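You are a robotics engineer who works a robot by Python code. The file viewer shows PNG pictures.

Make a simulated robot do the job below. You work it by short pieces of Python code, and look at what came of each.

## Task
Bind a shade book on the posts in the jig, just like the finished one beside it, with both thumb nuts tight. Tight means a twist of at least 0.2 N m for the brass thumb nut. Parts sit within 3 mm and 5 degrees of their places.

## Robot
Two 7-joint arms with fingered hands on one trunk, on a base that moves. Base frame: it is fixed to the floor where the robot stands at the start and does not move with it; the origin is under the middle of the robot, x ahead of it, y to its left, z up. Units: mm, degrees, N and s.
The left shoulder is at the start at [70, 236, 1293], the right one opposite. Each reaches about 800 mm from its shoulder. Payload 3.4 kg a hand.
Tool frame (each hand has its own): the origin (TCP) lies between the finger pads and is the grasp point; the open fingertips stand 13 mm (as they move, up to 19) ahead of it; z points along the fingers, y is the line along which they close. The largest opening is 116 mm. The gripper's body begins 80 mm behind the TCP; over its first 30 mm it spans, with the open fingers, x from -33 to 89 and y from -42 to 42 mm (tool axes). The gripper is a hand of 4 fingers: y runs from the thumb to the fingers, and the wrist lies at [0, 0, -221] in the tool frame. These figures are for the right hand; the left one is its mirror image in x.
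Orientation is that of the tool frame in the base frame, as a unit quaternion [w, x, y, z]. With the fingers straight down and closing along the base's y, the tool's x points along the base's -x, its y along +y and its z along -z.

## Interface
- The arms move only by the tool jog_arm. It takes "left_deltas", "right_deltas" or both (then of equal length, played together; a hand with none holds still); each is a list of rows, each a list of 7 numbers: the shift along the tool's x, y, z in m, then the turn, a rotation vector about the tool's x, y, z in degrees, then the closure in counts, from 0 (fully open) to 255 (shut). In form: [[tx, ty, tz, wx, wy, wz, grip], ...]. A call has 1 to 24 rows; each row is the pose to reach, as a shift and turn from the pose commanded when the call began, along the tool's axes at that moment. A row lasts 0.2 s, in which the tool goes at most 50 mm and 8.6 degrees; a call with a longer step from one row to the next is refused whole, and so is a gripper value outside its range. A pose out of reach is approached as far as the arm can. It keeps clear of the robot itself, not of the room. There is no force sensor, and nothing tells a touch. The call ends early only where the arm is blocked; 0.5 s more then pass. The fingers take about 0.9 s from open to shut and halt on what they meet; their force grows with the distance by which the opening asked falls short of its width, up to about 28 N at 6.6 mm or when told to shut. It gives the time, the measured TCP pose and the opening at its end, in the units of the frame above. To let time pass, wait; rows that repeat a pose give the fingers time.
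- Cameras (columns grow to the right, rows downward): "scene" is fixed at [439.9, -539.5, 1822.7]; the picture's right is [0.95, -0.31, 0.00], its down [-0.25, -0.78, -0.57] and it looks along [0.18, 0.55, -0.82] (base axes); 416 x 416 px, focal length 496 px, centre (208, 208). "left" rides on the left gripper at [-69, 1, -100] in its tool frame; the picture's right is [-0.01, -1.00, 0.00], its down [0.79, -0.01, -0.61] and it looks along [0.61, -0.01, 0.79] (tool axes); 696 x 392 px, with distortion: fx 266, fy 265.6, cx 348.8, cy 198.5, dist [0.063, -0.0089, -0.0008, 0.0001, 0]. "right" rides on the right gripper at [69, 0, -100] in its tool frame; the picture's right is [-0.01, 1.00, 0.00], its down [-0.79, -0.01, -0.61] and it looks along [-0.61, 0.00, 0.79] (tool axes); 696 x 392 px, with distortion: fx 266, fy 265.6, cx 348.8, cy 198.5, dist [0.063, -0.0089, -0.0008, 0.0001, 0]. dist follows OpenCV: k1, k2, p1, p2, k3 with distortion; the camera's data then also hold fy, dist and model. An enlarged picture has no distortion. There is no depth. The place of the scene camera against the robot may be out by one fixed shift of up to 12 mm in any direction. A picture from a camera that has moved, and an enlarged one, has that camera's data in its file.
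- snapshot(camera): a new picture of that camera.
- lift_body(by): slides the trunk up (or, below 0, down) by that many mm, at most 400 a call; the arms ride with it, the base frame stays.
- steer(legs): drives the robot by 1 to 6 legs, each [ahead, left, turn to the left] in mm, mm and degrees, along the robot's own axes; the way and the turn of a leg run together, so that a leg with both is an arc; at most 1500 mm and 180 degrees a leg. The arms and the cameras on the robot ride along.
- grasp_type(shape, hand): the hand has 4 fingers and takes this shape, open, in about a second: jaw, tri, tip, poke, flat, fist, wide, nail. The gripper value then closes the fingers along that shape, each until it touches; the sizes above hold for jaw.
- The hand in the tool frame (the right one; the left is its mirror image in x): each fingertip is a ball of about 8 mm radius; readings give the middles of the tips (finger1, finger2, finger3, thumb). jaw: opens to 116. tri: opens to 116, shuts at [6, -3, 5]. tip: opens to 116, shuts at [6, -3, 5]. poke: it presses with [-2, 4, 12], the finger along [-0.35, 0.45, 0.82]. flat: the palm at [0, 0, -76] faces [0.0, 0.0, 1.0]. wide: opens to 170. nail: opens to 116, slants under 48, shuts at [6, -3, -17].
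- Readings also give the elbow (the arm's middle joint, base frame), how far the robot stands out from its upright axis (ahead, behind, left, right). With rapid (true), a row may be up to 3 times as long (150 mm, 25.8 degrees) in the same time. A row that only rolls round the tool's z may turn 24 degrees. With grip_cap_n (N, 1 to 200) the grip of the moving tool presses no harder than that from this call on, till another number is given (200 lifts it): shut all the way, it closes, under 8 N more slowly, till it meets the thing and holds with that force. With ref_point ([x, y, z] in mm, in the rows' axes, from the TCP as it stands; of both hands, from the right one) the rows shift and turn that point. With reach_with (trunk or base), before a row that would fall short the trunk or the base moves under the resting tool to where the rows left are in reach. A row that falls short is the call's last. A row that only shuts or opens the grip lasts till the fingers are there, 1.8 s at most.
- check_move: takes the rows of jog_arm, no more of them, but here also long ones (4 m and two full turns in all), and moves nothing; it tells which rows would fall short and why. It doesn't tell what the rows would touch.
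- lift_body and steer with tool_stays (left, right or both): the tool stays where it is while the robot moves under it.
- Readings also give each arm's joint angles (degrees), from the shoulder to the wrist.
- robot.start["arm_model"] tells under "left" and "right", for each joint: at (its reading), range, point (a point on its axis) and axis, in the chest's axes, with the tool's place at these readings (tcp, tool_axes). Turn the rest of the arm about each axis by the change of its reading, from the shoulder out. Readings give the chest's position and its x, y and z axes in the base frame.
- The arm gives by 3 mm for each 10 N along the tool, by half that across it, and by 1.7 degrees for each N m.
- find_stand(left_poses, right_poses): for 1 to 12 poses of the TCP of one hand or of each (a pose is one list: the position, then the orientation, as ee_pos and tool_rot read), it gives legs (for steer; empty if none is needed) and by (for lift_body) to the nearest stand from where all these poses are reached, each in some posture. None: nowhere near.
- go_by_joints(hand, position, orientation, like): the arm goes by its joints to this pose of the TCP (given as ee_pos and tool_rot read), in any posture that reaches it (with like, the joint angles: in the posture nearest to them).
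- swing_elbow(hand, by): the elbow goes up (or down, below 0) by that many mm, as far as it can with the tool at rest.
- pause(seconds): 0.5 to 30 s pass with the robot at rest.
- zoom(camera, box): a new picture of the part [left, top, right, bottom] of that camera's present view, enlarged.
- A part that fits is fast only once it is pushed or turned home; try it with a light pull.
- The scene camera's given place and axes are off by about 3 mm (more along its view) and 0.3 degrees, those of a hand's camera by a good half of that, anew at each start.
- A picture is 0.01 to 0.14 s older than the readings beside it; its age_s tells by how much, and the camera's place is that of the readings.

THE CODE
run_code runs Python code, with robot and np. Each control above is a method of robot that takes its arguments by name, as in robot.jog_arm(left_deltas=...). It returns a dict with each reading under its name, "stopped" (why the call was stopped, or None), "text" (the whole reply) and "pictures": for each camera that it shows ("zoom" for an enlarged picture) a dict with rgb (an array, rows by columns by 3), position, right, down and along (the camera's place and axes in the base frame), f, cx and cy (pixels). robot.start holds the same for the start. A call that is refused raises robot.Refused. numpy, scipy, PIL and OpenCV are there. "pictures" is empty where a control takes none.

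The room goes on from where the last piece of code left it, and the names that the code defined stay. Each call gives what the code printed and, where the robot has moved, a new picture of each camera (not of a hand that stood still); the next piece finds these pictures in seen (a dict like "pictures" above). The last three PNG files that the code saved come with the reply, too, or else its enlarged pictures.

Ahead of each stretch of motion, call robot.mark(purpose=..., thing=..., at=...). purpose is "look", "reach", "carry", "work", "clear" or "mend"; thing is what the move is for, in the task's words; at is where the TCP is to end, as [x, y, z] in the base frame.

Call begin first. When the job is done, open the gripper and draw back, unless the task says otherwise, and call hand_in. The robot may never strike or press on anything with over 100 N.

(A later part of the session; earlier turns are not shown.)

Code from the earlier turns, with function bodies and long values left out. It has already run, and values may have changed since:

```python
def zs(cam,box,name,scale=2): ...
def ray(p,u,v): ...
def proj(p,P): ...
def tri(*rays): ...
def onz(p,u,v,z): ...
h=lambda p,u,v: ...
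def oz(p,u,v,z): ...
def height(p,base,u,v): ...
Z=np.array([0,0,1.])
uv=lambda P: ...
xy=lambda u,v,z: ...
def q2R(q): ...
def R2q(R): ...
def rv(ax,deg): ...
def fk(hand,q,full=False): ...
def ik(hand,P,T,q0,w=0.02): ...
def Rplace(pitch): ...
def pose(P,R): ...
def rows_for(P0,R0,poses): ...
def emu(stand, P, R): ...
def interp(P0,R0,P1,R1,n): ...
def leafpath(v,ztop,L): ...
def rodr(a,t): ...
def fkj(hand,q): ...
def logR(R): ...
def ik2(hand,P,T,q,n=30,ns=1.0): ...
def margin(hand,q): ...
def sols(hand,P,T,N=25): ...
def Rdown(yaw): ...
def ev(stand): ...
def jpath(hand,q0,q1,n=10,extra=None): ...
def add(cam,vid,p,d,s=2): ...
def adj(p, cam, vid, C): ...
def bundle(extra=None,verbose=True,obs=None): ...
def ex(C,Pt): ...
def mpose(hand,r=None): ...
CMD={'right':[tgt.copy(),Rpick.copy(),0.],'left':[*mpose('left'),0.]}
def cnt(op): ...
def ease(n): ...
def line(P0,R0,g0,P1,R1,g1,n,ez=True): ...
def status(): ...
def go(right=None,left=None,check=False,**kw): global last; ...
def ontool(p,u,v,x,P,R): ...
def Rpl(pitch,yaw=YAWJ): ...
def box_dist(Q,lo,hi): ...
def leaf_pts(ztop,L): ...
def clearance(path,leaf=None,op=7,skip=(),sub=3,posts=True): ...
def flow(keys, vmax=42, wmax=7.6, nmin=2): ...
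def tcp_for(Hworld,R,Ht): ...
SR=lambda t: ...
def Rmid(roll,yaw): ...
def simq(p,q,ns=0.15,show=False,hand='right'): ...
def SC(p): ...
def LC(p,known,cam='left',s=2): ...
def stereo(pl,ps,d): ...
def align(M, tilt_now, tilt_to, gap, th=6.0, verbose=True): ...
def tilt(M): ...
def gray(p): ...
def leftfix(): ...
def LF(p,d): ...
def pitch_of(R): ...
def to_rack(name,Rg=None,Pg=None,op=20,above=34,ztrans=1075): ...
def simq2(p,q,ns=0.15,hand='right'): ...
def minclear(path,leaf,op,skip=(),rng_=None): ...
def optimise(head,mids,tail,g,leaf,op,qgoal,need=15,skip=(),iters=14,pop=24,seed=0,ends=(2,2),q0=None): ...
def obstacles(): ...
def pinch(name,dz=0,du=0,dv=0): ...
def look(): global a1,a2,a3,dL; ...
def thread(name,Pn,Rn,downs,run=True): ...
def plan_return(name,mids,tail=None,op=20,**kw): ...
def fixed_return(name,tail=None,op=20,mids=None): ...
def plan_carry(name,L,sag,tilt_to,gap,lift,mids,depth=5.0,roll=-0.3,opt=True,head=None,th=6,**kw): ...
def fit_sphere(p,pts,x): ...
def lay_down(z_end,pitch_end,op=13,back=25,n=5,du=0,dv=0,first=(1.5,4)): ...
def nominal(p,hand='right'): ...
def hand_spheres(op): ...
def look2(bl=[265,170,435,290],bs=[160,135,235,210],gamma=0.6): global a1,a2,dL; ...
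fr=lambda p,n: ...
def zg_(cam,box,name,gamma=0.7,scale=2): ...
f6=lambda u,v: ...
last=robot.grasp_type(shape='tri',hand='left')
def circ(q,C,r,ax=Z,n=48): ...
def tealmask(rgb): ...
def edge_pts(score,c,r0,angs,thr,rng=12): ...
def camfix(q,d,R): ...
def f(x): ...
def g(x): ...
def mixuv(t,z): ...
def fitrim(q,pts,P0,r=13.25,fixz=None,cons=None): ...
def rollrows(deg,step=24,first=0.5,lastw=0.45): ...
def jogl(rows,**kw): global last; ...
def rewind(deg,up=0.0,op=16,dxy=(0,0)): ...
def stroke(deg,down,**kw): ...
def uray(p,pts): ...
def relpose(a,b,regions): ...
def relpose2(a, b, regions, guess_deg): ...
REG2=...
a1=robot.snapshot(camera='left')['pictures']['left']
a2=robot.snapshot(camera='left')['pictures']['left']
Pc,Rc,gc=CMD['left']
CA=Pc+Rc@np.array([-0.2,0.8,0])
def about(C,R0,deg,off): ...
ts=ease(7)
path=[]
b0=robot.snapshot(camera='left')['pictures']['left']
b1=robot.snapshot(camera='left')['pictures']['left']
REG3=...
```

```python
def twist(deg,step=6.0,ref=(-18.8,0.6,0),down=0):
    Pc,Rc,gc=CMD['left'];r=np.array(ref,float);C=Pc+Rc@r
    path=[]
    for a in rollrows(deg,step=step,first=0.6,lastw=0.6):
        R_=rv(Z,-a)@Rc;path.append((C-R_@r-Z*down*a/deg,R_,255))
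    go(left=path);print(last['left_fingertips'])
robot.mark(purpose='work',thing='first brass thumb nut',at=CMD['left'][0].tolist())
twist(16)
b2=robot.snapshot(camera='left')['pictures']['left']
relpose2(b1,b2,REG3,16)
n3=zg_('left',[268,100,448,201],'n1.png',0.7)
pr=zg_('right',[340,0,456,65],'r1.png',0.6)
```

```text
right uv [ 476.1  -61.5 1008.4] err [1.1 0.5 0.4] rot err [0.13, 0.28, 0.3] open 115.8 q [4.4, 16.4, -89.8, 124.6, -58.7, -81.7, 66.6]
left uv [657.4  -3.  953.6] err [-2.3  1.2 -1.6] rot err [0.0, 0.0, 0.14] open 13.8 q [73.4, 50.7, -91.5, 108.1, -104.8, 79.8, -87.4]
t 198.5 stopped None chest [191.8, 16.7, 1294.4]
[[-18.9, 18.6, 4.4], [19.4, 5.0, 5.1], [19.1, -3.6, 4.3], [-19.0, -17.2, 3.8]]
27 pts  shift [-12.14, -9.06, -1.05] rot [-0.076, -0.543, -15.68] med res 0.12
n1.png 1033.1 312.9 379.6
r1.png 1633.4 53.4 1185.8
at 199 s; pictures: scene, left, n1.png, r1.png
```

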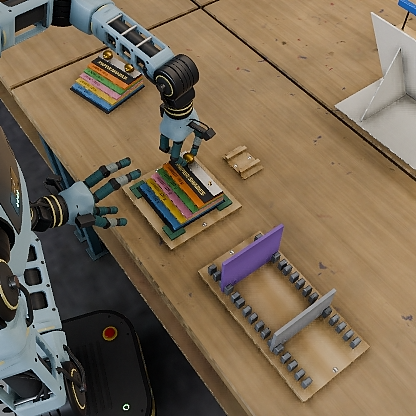

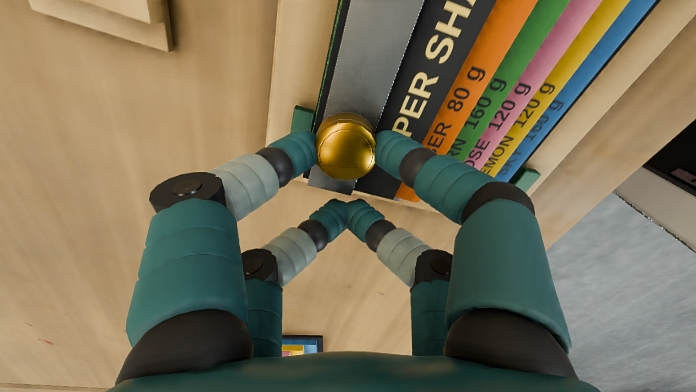

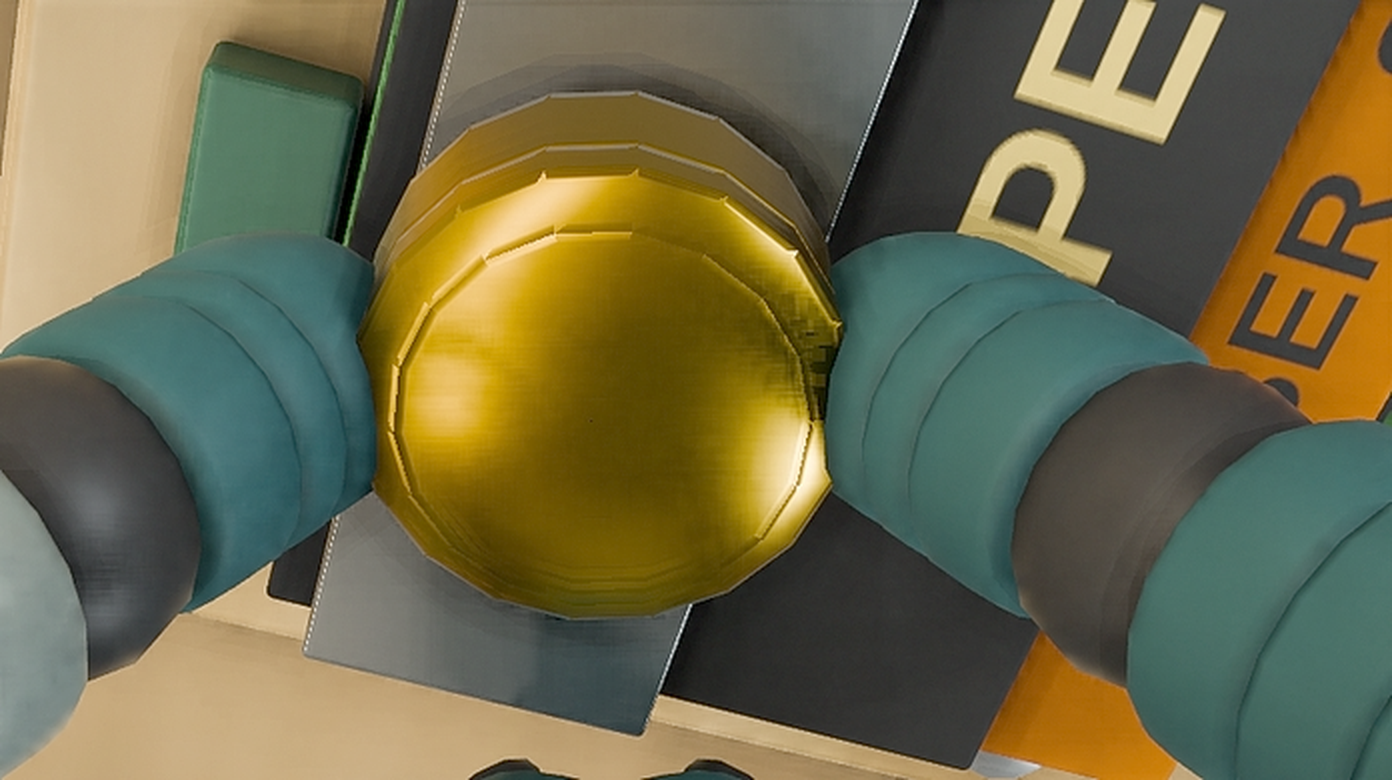

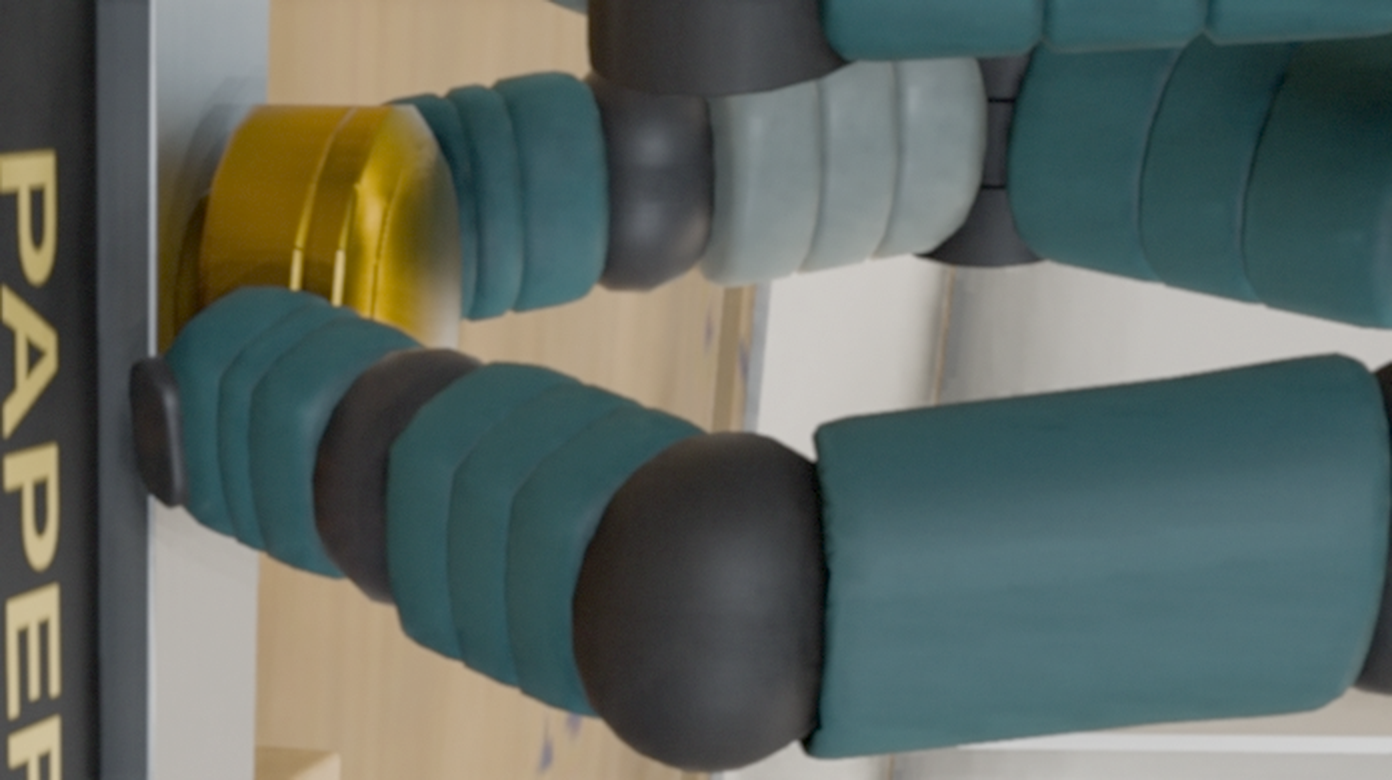

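```python
robot.mark(purpose='work',thing='first brass thumb nut',at=CMD['left'][0].tolist())
twist(17,down=1.5)
b3=robot.snapshot(camera='left')['pictures']['left']
REG4=[([(405,60),(430,0),(465,0),(415,130),(395,130)],936.6),([(0,240),(110,240),(100,380),(0,380)],882.5),([(30,0),(160,0),(175,50),(40,25)],896),([(470,60),(510,10),(620,40),(520,170),(470,160)],920),([(285,100),(315,100),(315,135),(285,135)],900)]
relpose2(b2,b3,REG4,17)
n3=zg_('left',[268,100,448,201],'n1.png',0.7)
pr=zg_('right',[340,0,456,65],'r1.png',0.6)
```

```text
right uv [ 476.   -61.6 1008.4] err [1.  0.4 0.4] rot err [0.13, 0.28, 0.3] open 115.8 q [4.4, 16.5, -89.8, 124.6, -58.6, -81.7, 66.6]
left uv [663.4  -2.8 953.9] err [-1.7  0.6  0.2] rot err [-0.03, -0.16, 0.27] open 13.8 q [75.5, 50.4, -93.9, 106.9, -103.7, 78.4, -105.0]
t 200.0 stopped None chest [191.3, 16.7, 1294.5]
[[-18.9, 18.6, 4.4], [19.4, 5.0, 5.1], [19.1, -3.6, 4.3], [-19.0, -17.2, 3.8]]
73 pts  shift [-14.14, -6.05, -0.26] rot [-0.012, -0.281, -17.001] med res 0.16
n1.png 1033.1 312.9 379.6
r1.png 1633.4 53.4 1185.8
at 200 s; pictures: scene, left, n1.png, r1.png
```

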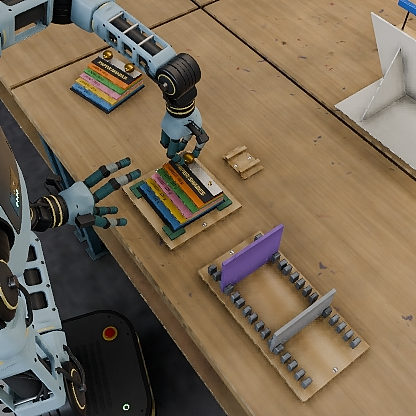

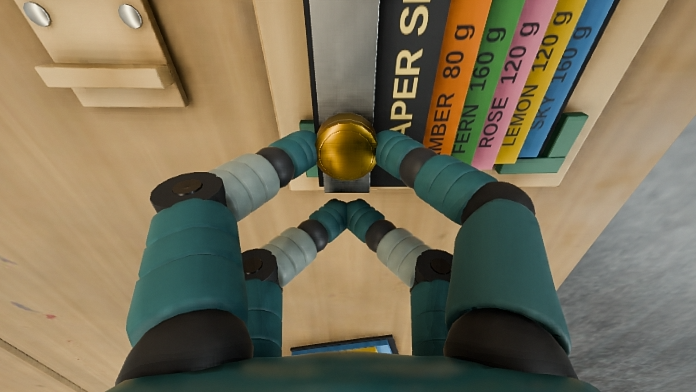

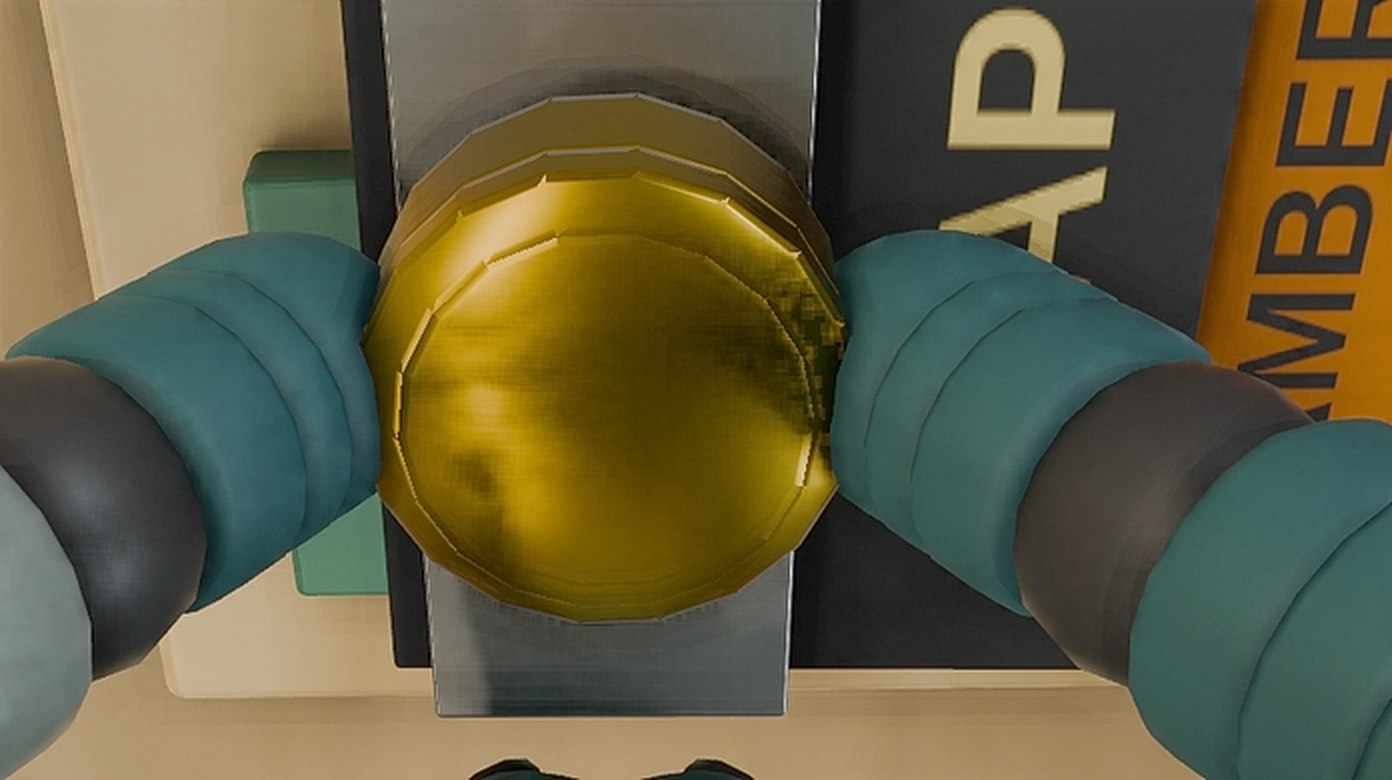

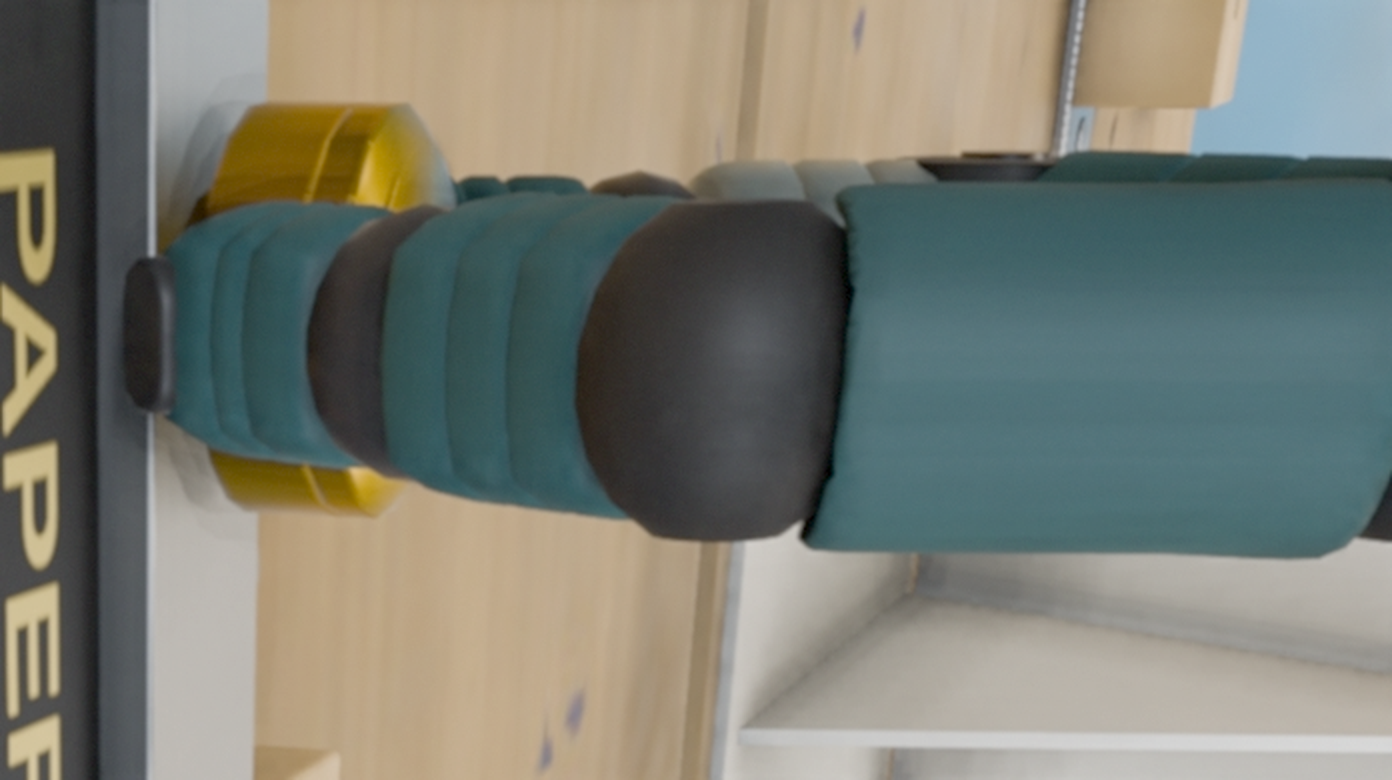

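```python
robot.mark(purpose='work',thing='first brass thumb nut',at=CMD['left'][0].tolist())
twist(30,down=0.5)
b4=robot.snapshot(camera='left')['pictures']['left']
REG5=[([(395,5),(435,5),(415,130),(390,130)],936.6),([(0,240),(110,240),(100,380),(0,380)],882.5),([(20,5),(160,5),(185,105),(40,95)],896),([(445,20),(610,20),(520,170),(445,150)],920),([(520,110),(590,110),(560,180),(500,180)],898)]
relpose2(b3,b4,REG5,30)
n3=zg_('left',[268,100,448,201],'n1.png',0.7)
pr=zg_('right',[340,0,456,65],'r1.png',0.6)
```

```text
right uv [ 476.3  -61.4 1008.4] err [1.3 0.6 0.4] rot err [0.13, 0.28, 0.3] open 115.8 q [4.4, 16.5, -89.8, 124.6, -58.7, -81.7, 66.6]
left uv [673.6  -5.7 952.5] err [-0.9  0.1 -0.7] rot err [0.11, 0.04, 0.28] open 13.9 q [76.6, 49.2, -94.7, 104.3, -102.5, 78.0, -136.3]
t 201.9 stopped None chest [190.2, 16.4, 1294.7]
[[-18.9, 18.6, 4.4], [19.4, 5.0, 5.1], [19.1, -3.6, 4.3], [-19.0, -17.2, 3.8]]
92 pts  shift [-26.67, -0.42, 0.17] rot [0.01, -0.066, -29.991] med res 0.54
n1.png 1033.1 312.9 379.6
r1.png 1633.4 53.4 1185.8
at 202 s; pictures: scene, left, n1.png, r1.png
```

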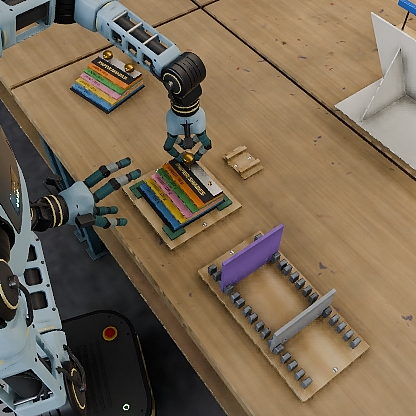

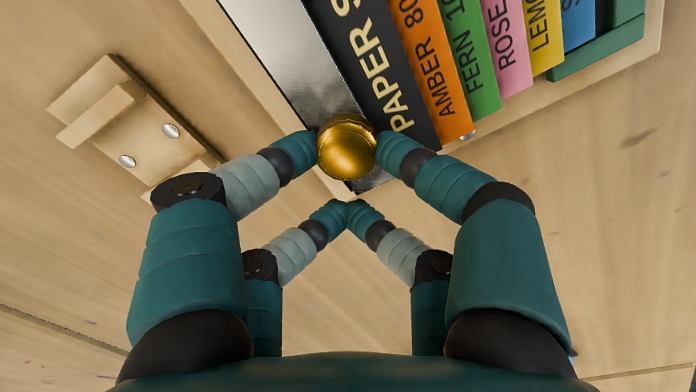

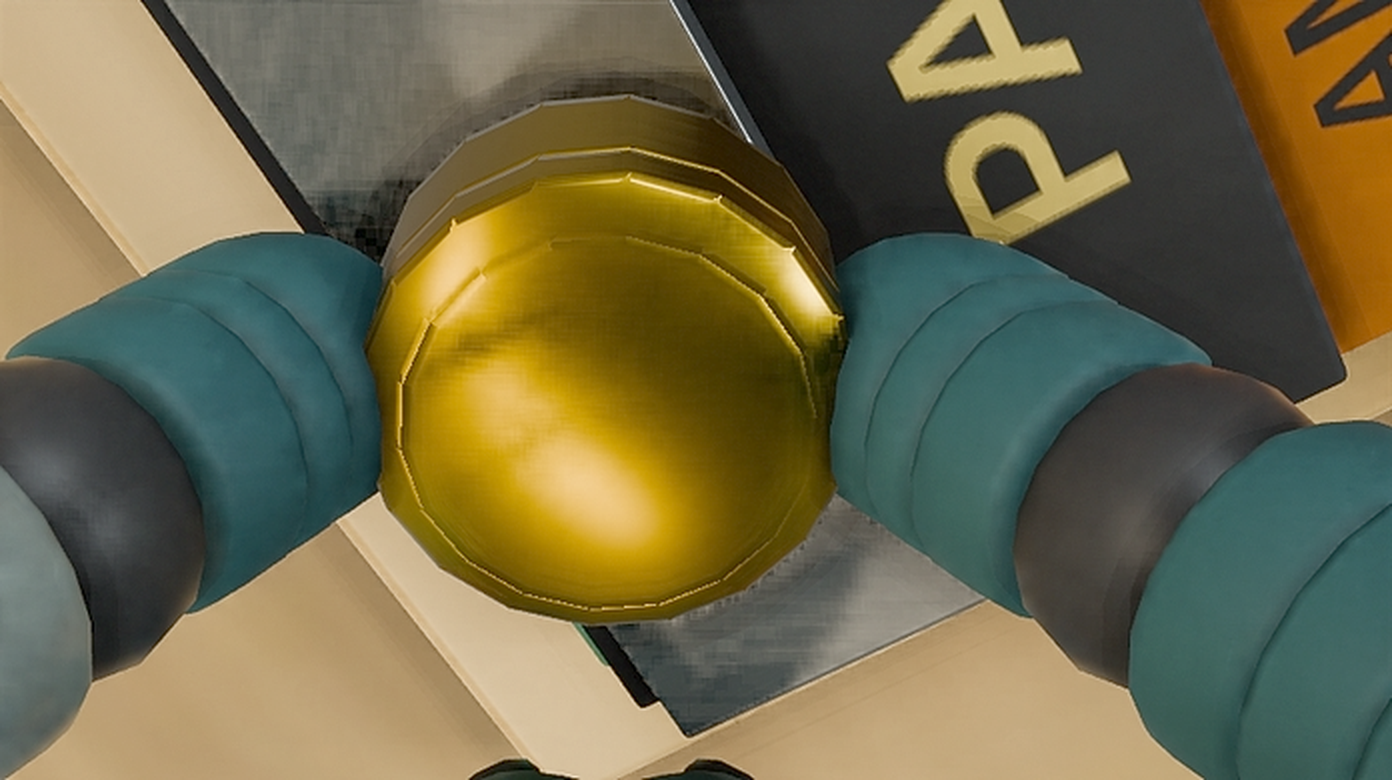

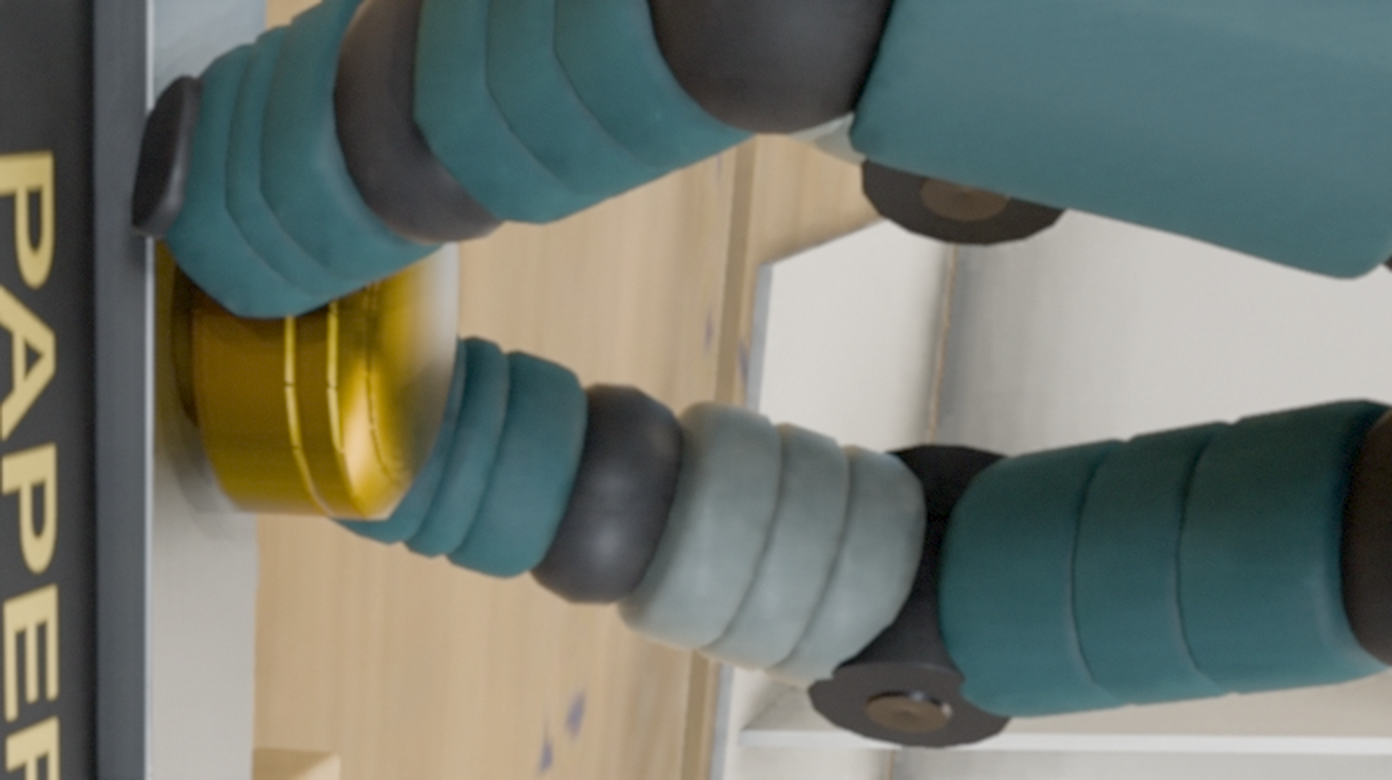

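```python
robot.mark(purpose='work',thing='first brass thumb nut',at=CMD['left'][0].tolist())
twist(20,down=0.0)
b5=robot.snapshot(camera='left')['pictures']['left']
REG6=[([(330,5),(375,5),(425,120),(390,130)],936.6),([(0,240),(110,240),(100,380),(0,380)],882.5),([(40,100),(110,50),(210,150),(130,180)],896),([(400,10),(600,10),(540,80),(450,125)],920),([(560,130),(690,100),(690,330),(570,330)],882.5)]
relpose2(b4,b5,REG6,20)
n3=zg_('left',[268,100,448,201],'n1.png',0.7)
pr=zg_('right',[340,0,456,65],'r1.png',0.6)
```

```text
right uv [ 476.5  -61.4 1008. ] err [1.5 0.6 0. ] rot err [0.13, 0.28, 0.3] open 115.8 q [4.3, 16.6, -89.9, 124.8, -58.8, -81.7, 66.7]
left uv [680.5  -8.6 953.3] err [0.9 1.4 0.1] rot err [0.04, -0.23, 0.16] open 13.8 q [77.3, 48.1, -95.2, 102.7, -102.2, 77.7, -156.9]
t 203.6 stopped None chest [190.5, 17.4, 1294.7]
[[-18.9, 17.6, 4.4], [19.4, 5.0, 5.1], [19.1, -3.6, 4.3], [-18.1, -17.5, 3.0]]
92 pts  shift [-14.69, 9.49, -0.42] rot [-0.108, -0.096, -20.135] med res 0.09
n1.png 1033.1 312.9 379.6
r1.png 1633.4 53.4 1185.8
at 204 s; pictures: scene, left, n1.png, r1.png
```

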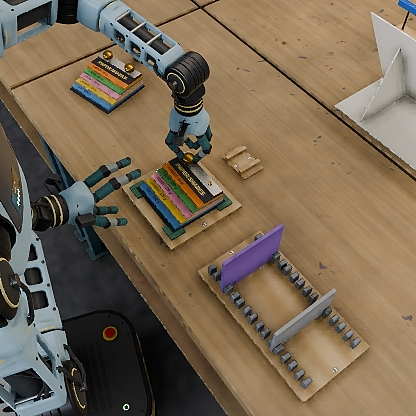

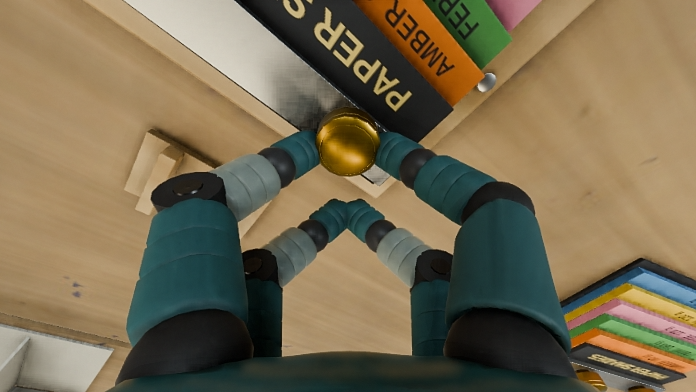

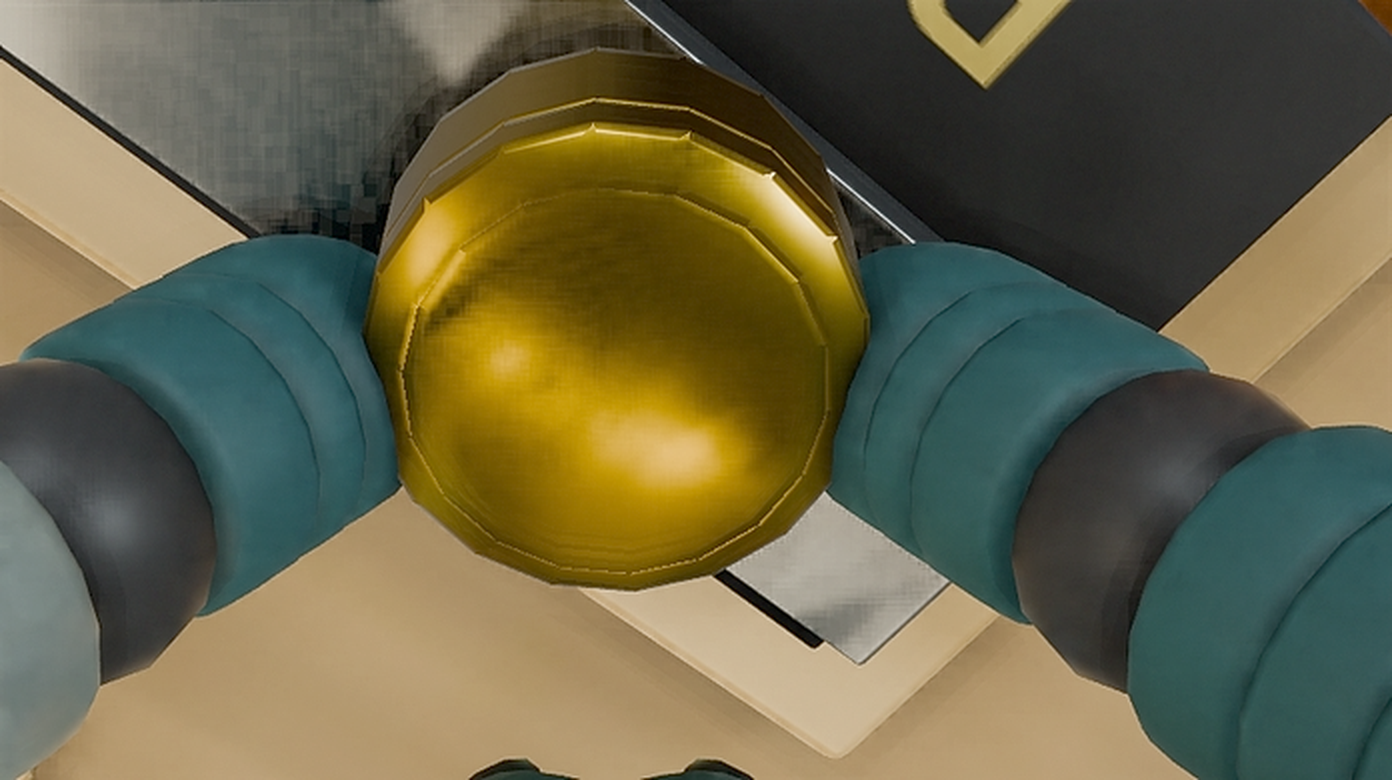

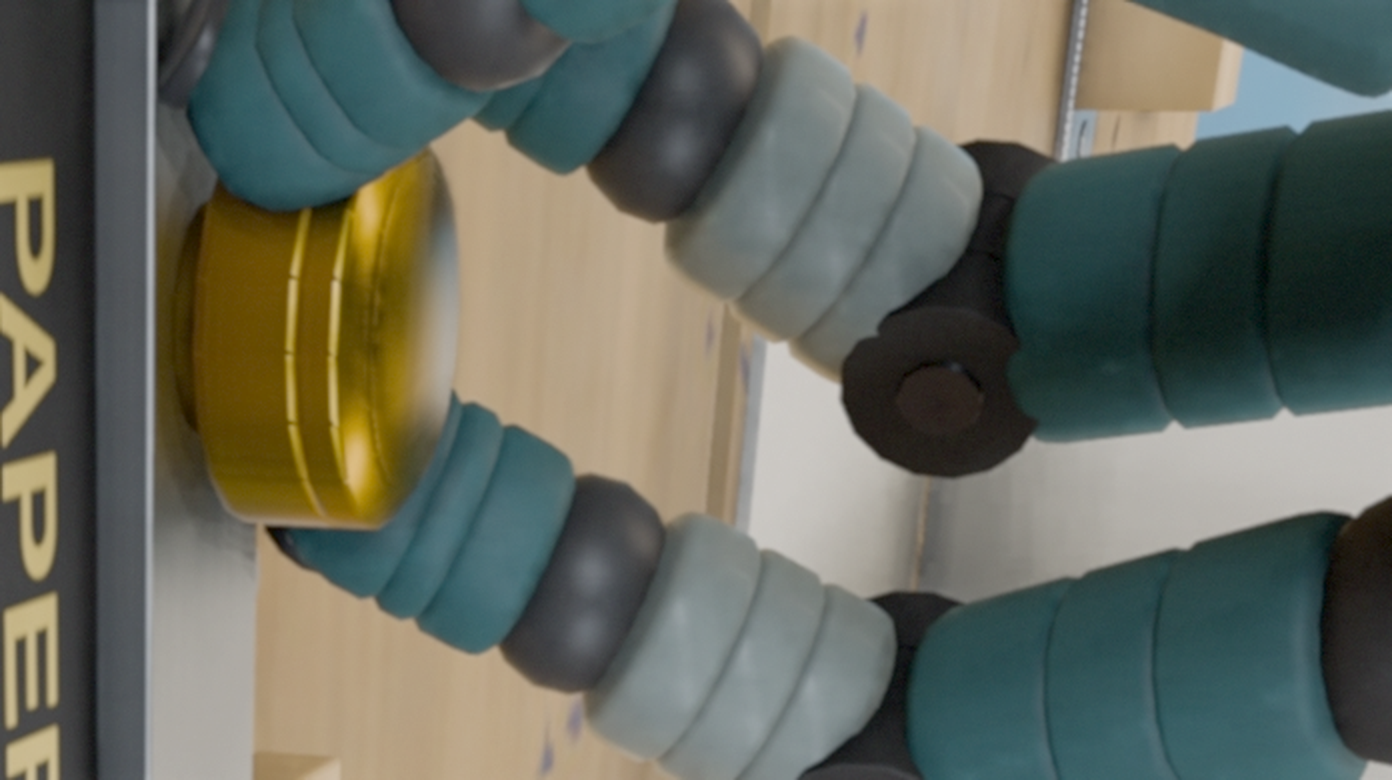

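```python
def reseat(deg,ref_now,up,op=38,ref_new=(-18.8,0.6,0)):
    Pc,Rc,gc=CMD['left'];r0=np.array(ref_now,float);r1=np.array(ref_new,float);C=Pc+Rc@r0
    path=[(Pc+Z*up*0.6,Rc,cnt(op))]
    for a in rollrows(deg,step=8.2,first=0.6,lastw=0.6):
        t=a/deg;R_=rv(Z,a)@Rc;path.append((C-R_@(r0+(r1-r0)*t)+Z*up*(0.6+0.4*t),R_,cnt(op)))
    go(left=path);print(last['left_fingertips'])
robot.mark(purpose='work',thing='first brass thumb nut',at=CMD['left'][0].tolist())
reseat(32,(-20.0,0.3,0),1.6)
n3=zg_('left',[268,100,448,201],'n1.png',0.7)
pr=zg_('right',[340,0,456,65],'r1.png',0.6)
```

```text
right uv [ 474.9  -63.  1006.8] err [-0.1 -1.  -1.2] rot err [0.13, 0.28, 0.3] open 115.8 q [4.4, 16.5, -89.8, 124.6, -58.7, -81.7, 66.6]
left uv [668.4  -4.8 956.6] err [-1.4 -0.1  1.8] rot err [-0.05, -0.15, -0.18] open 39.8 q [75.4, 49.9, -93.2, 105.8, -103.3, 78.8, -124.1]
t 205.3 stopped None chest [191.0, 15.8, 1294.0]
[[-18.9, 26.9, 3.4], [19.8, 27.7, 4.1], [19.3, -27.1, 4.7], [-18.3, -28.6, 3.8]]
n1.png 1033.1 312.9 379.6
r1.png 1633.4 53.4 1185.8
at 205 s; pictures: scene, left, n1.png, r1.png
```

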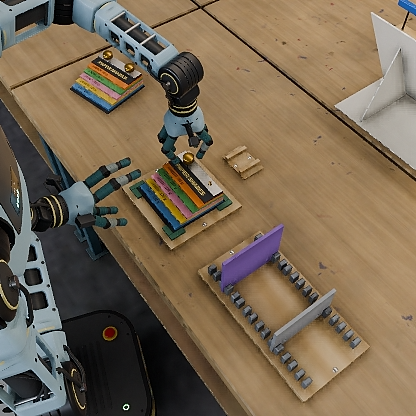

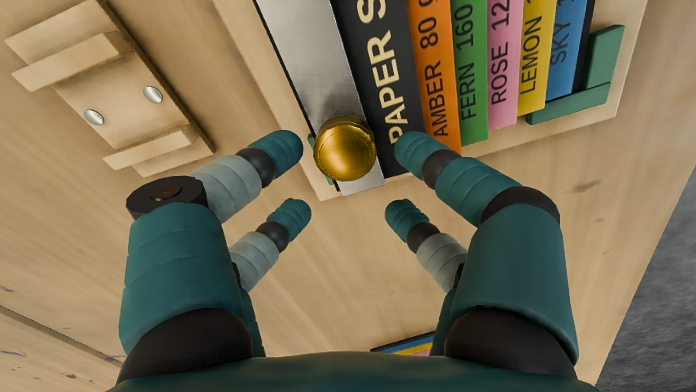

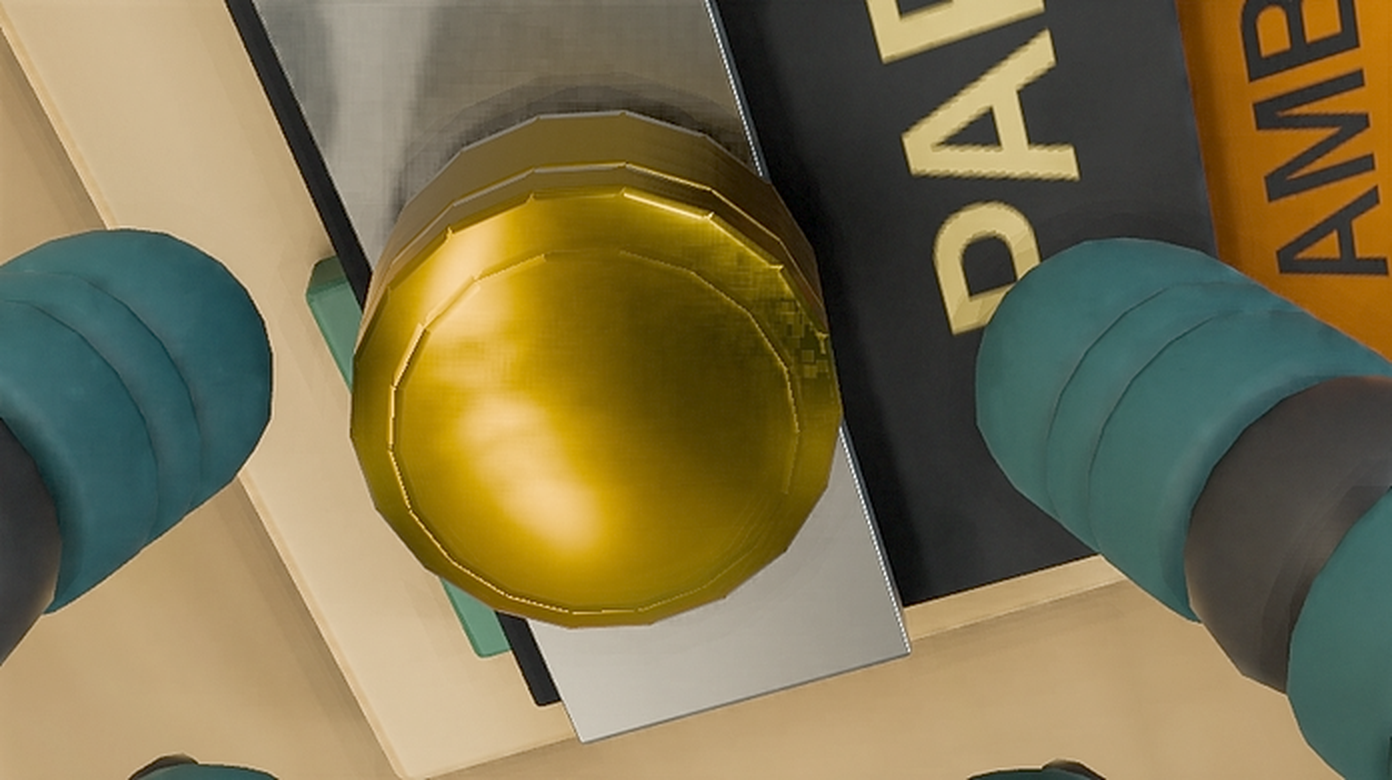

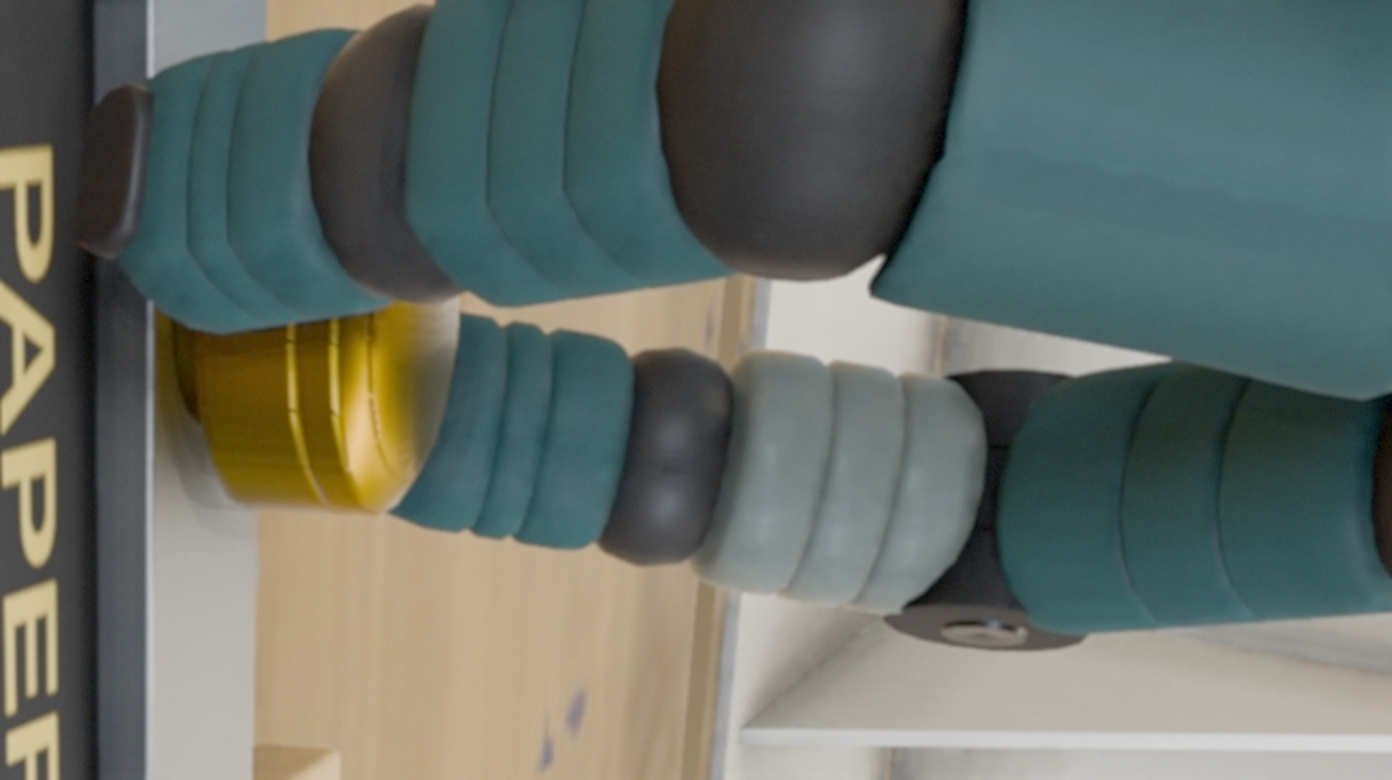

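```python
robot.mark(purpose='work',thing='first brass thumb nut',at=CMD['left'][0].tolist())
jogl([[0.0007,0.0009,0.0005,0,0,0,cnt(32)],[0.0007,0.0009,0.001,0,0,0,255],[0.0007,0.0009,0.0015,0,0,0,255],[0.0007,0.0009,0.002,0,0,0,255]])
n3=zg_('left',[268,100,448,201],'n0.png',0.7)
pr=zg_('right',[340,0,456,65],'r0.png',0.6)
```

```text
right uv [ 474.8  -63.  1006.8] err [-0.2 -1.  -1.2] rot err [0.13, 0.28, 0.3] open 115.8 q [4.4, 16.5, -89.8, 124.6, -58.7, -81.7, 66.6]
left uv [669.8  -3.9 953.4] err [-1.1  0.5  0.6] rot err [0.0, 0.0, -0.18] open 15.6 q [75.2, 49.9, -93.3, 105.5, -103.5, 78.6, -124.5]
t 207.2 stopped None chest [190.8, 15.9, 1294.0]
[[-19.2, 19.9, 4.2], [19.4, 5.9, 4.1], [18.5, -4.8, 3.5], [-17.4, -18.0, 3.7]]
n0.png 1033.1 312.9 379.6
r0.png 1633.4 53.4 1185.8
at 207 s; pictures: scene, left, n0.png, r0.png
```

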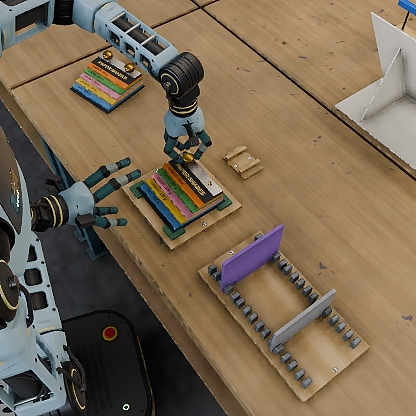

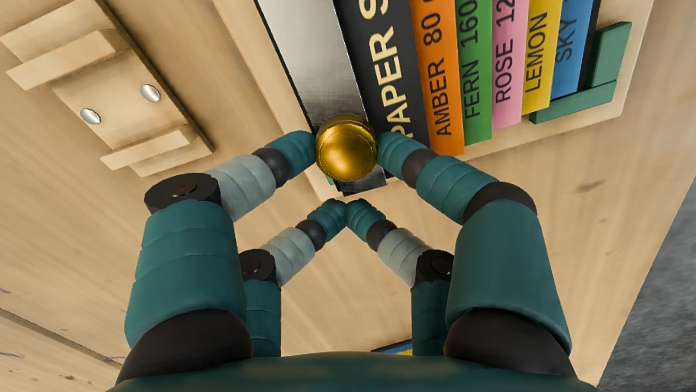

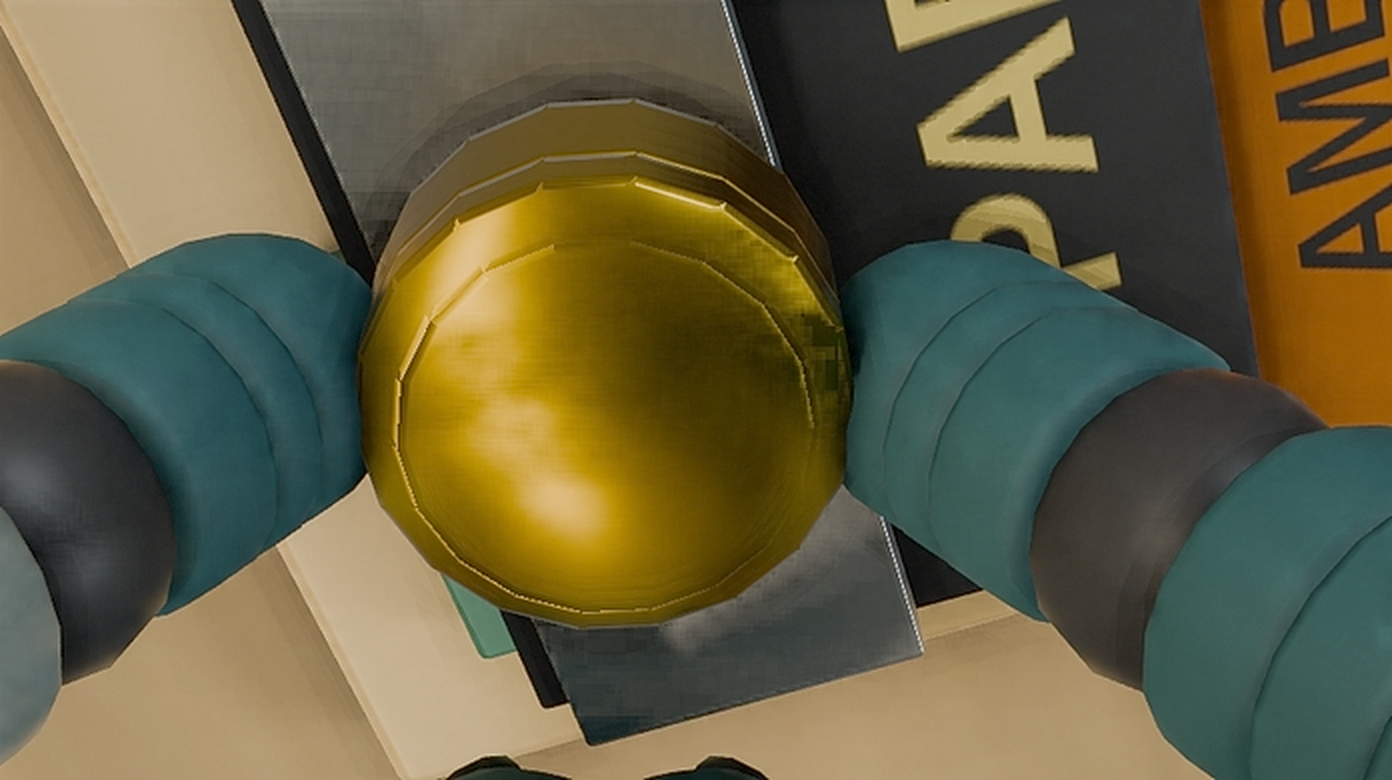

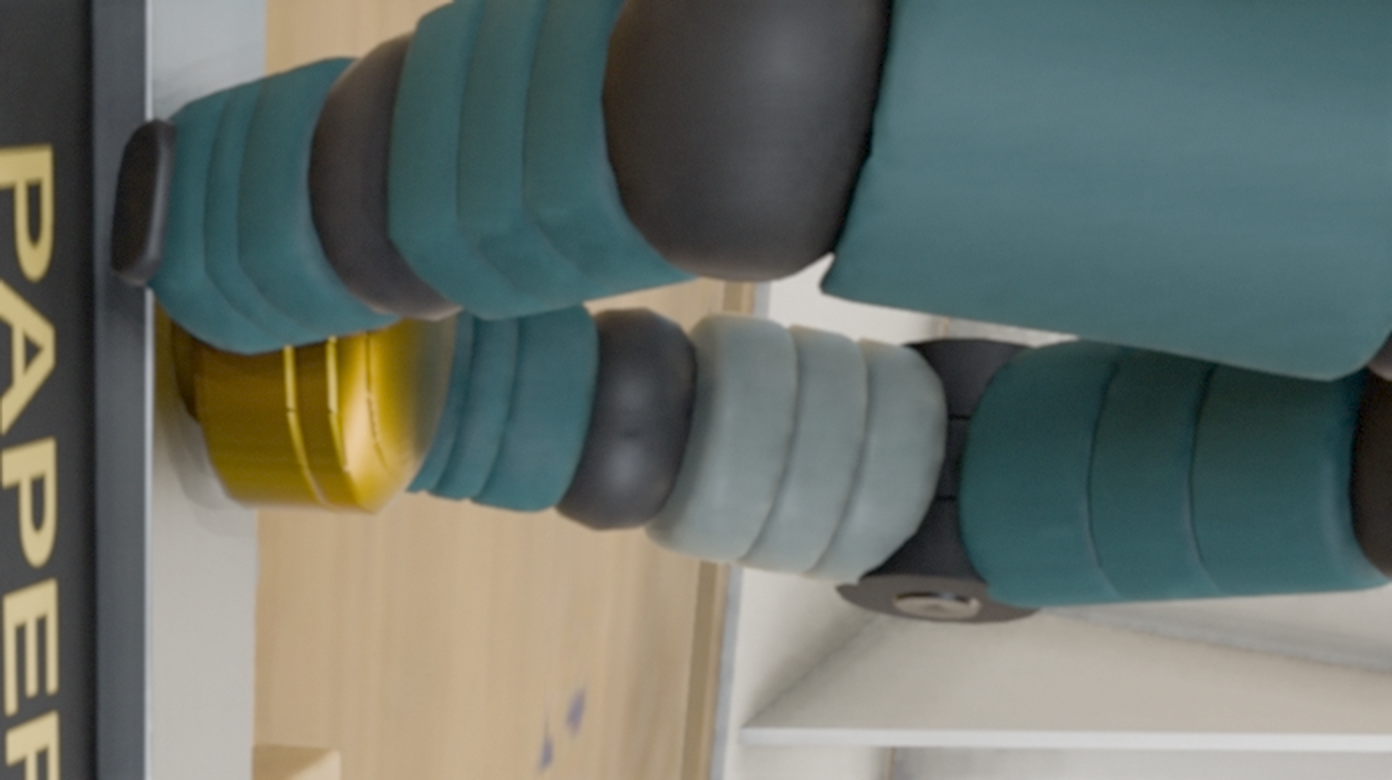

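```python
robot.mark(purpose='work',thing='first brass thumb nut',at=CMD['left'][0].tolist())
c0=robot.snapshot(camera='left')['pictures']['left']
twist(20,step=3.5,ref=(-18.6,0.8,0))
c1=robot.snapshot(camera='left')['pictures']['left']
relpose2(c0,c1,REG6,20)
n3=zg_('left',[268,100,448,201],'n1.png',0.7)
pr=zg_('right',[340,0,456,65],'r1.png',0.6)
```

```text
right uv [ 474.8  -63.1 1006.9] err [-0.2 -1.1 -1.1] rot err [0.13, 0.28, 0.3] open 115.8 q [4.3, 16.4, -89.8, 124.8, -58.7, -81.8, 66.5]
left uv [675.3  -6.7 952.3] err [-1.3  0.7 -0.5] rot err [0.28, -0.16, 0.16] open 13.6 q [77.3, 48.6, -95.5, 103.8, -102.2, 77.7, -144.3]
t 209.1 stopped None chest [190.6, 14.3, 1292.6]
[[-19.3, 15.5, 2.2], [18.9, 4.3, 2.5], [18.8, -2.2, 2.8], [-18.6, -14.0, 3.6]]
86 pts  shift [-17.56, 6.57, -0.46] rot [-1.437, 0.355, -19.95] med res 0.47
n1.png 1033.1 312.9 379.6
r1.png 1633.4 53.4 1185.8
at 209 s; pictures: scene, left, n1.png, r1.png
```

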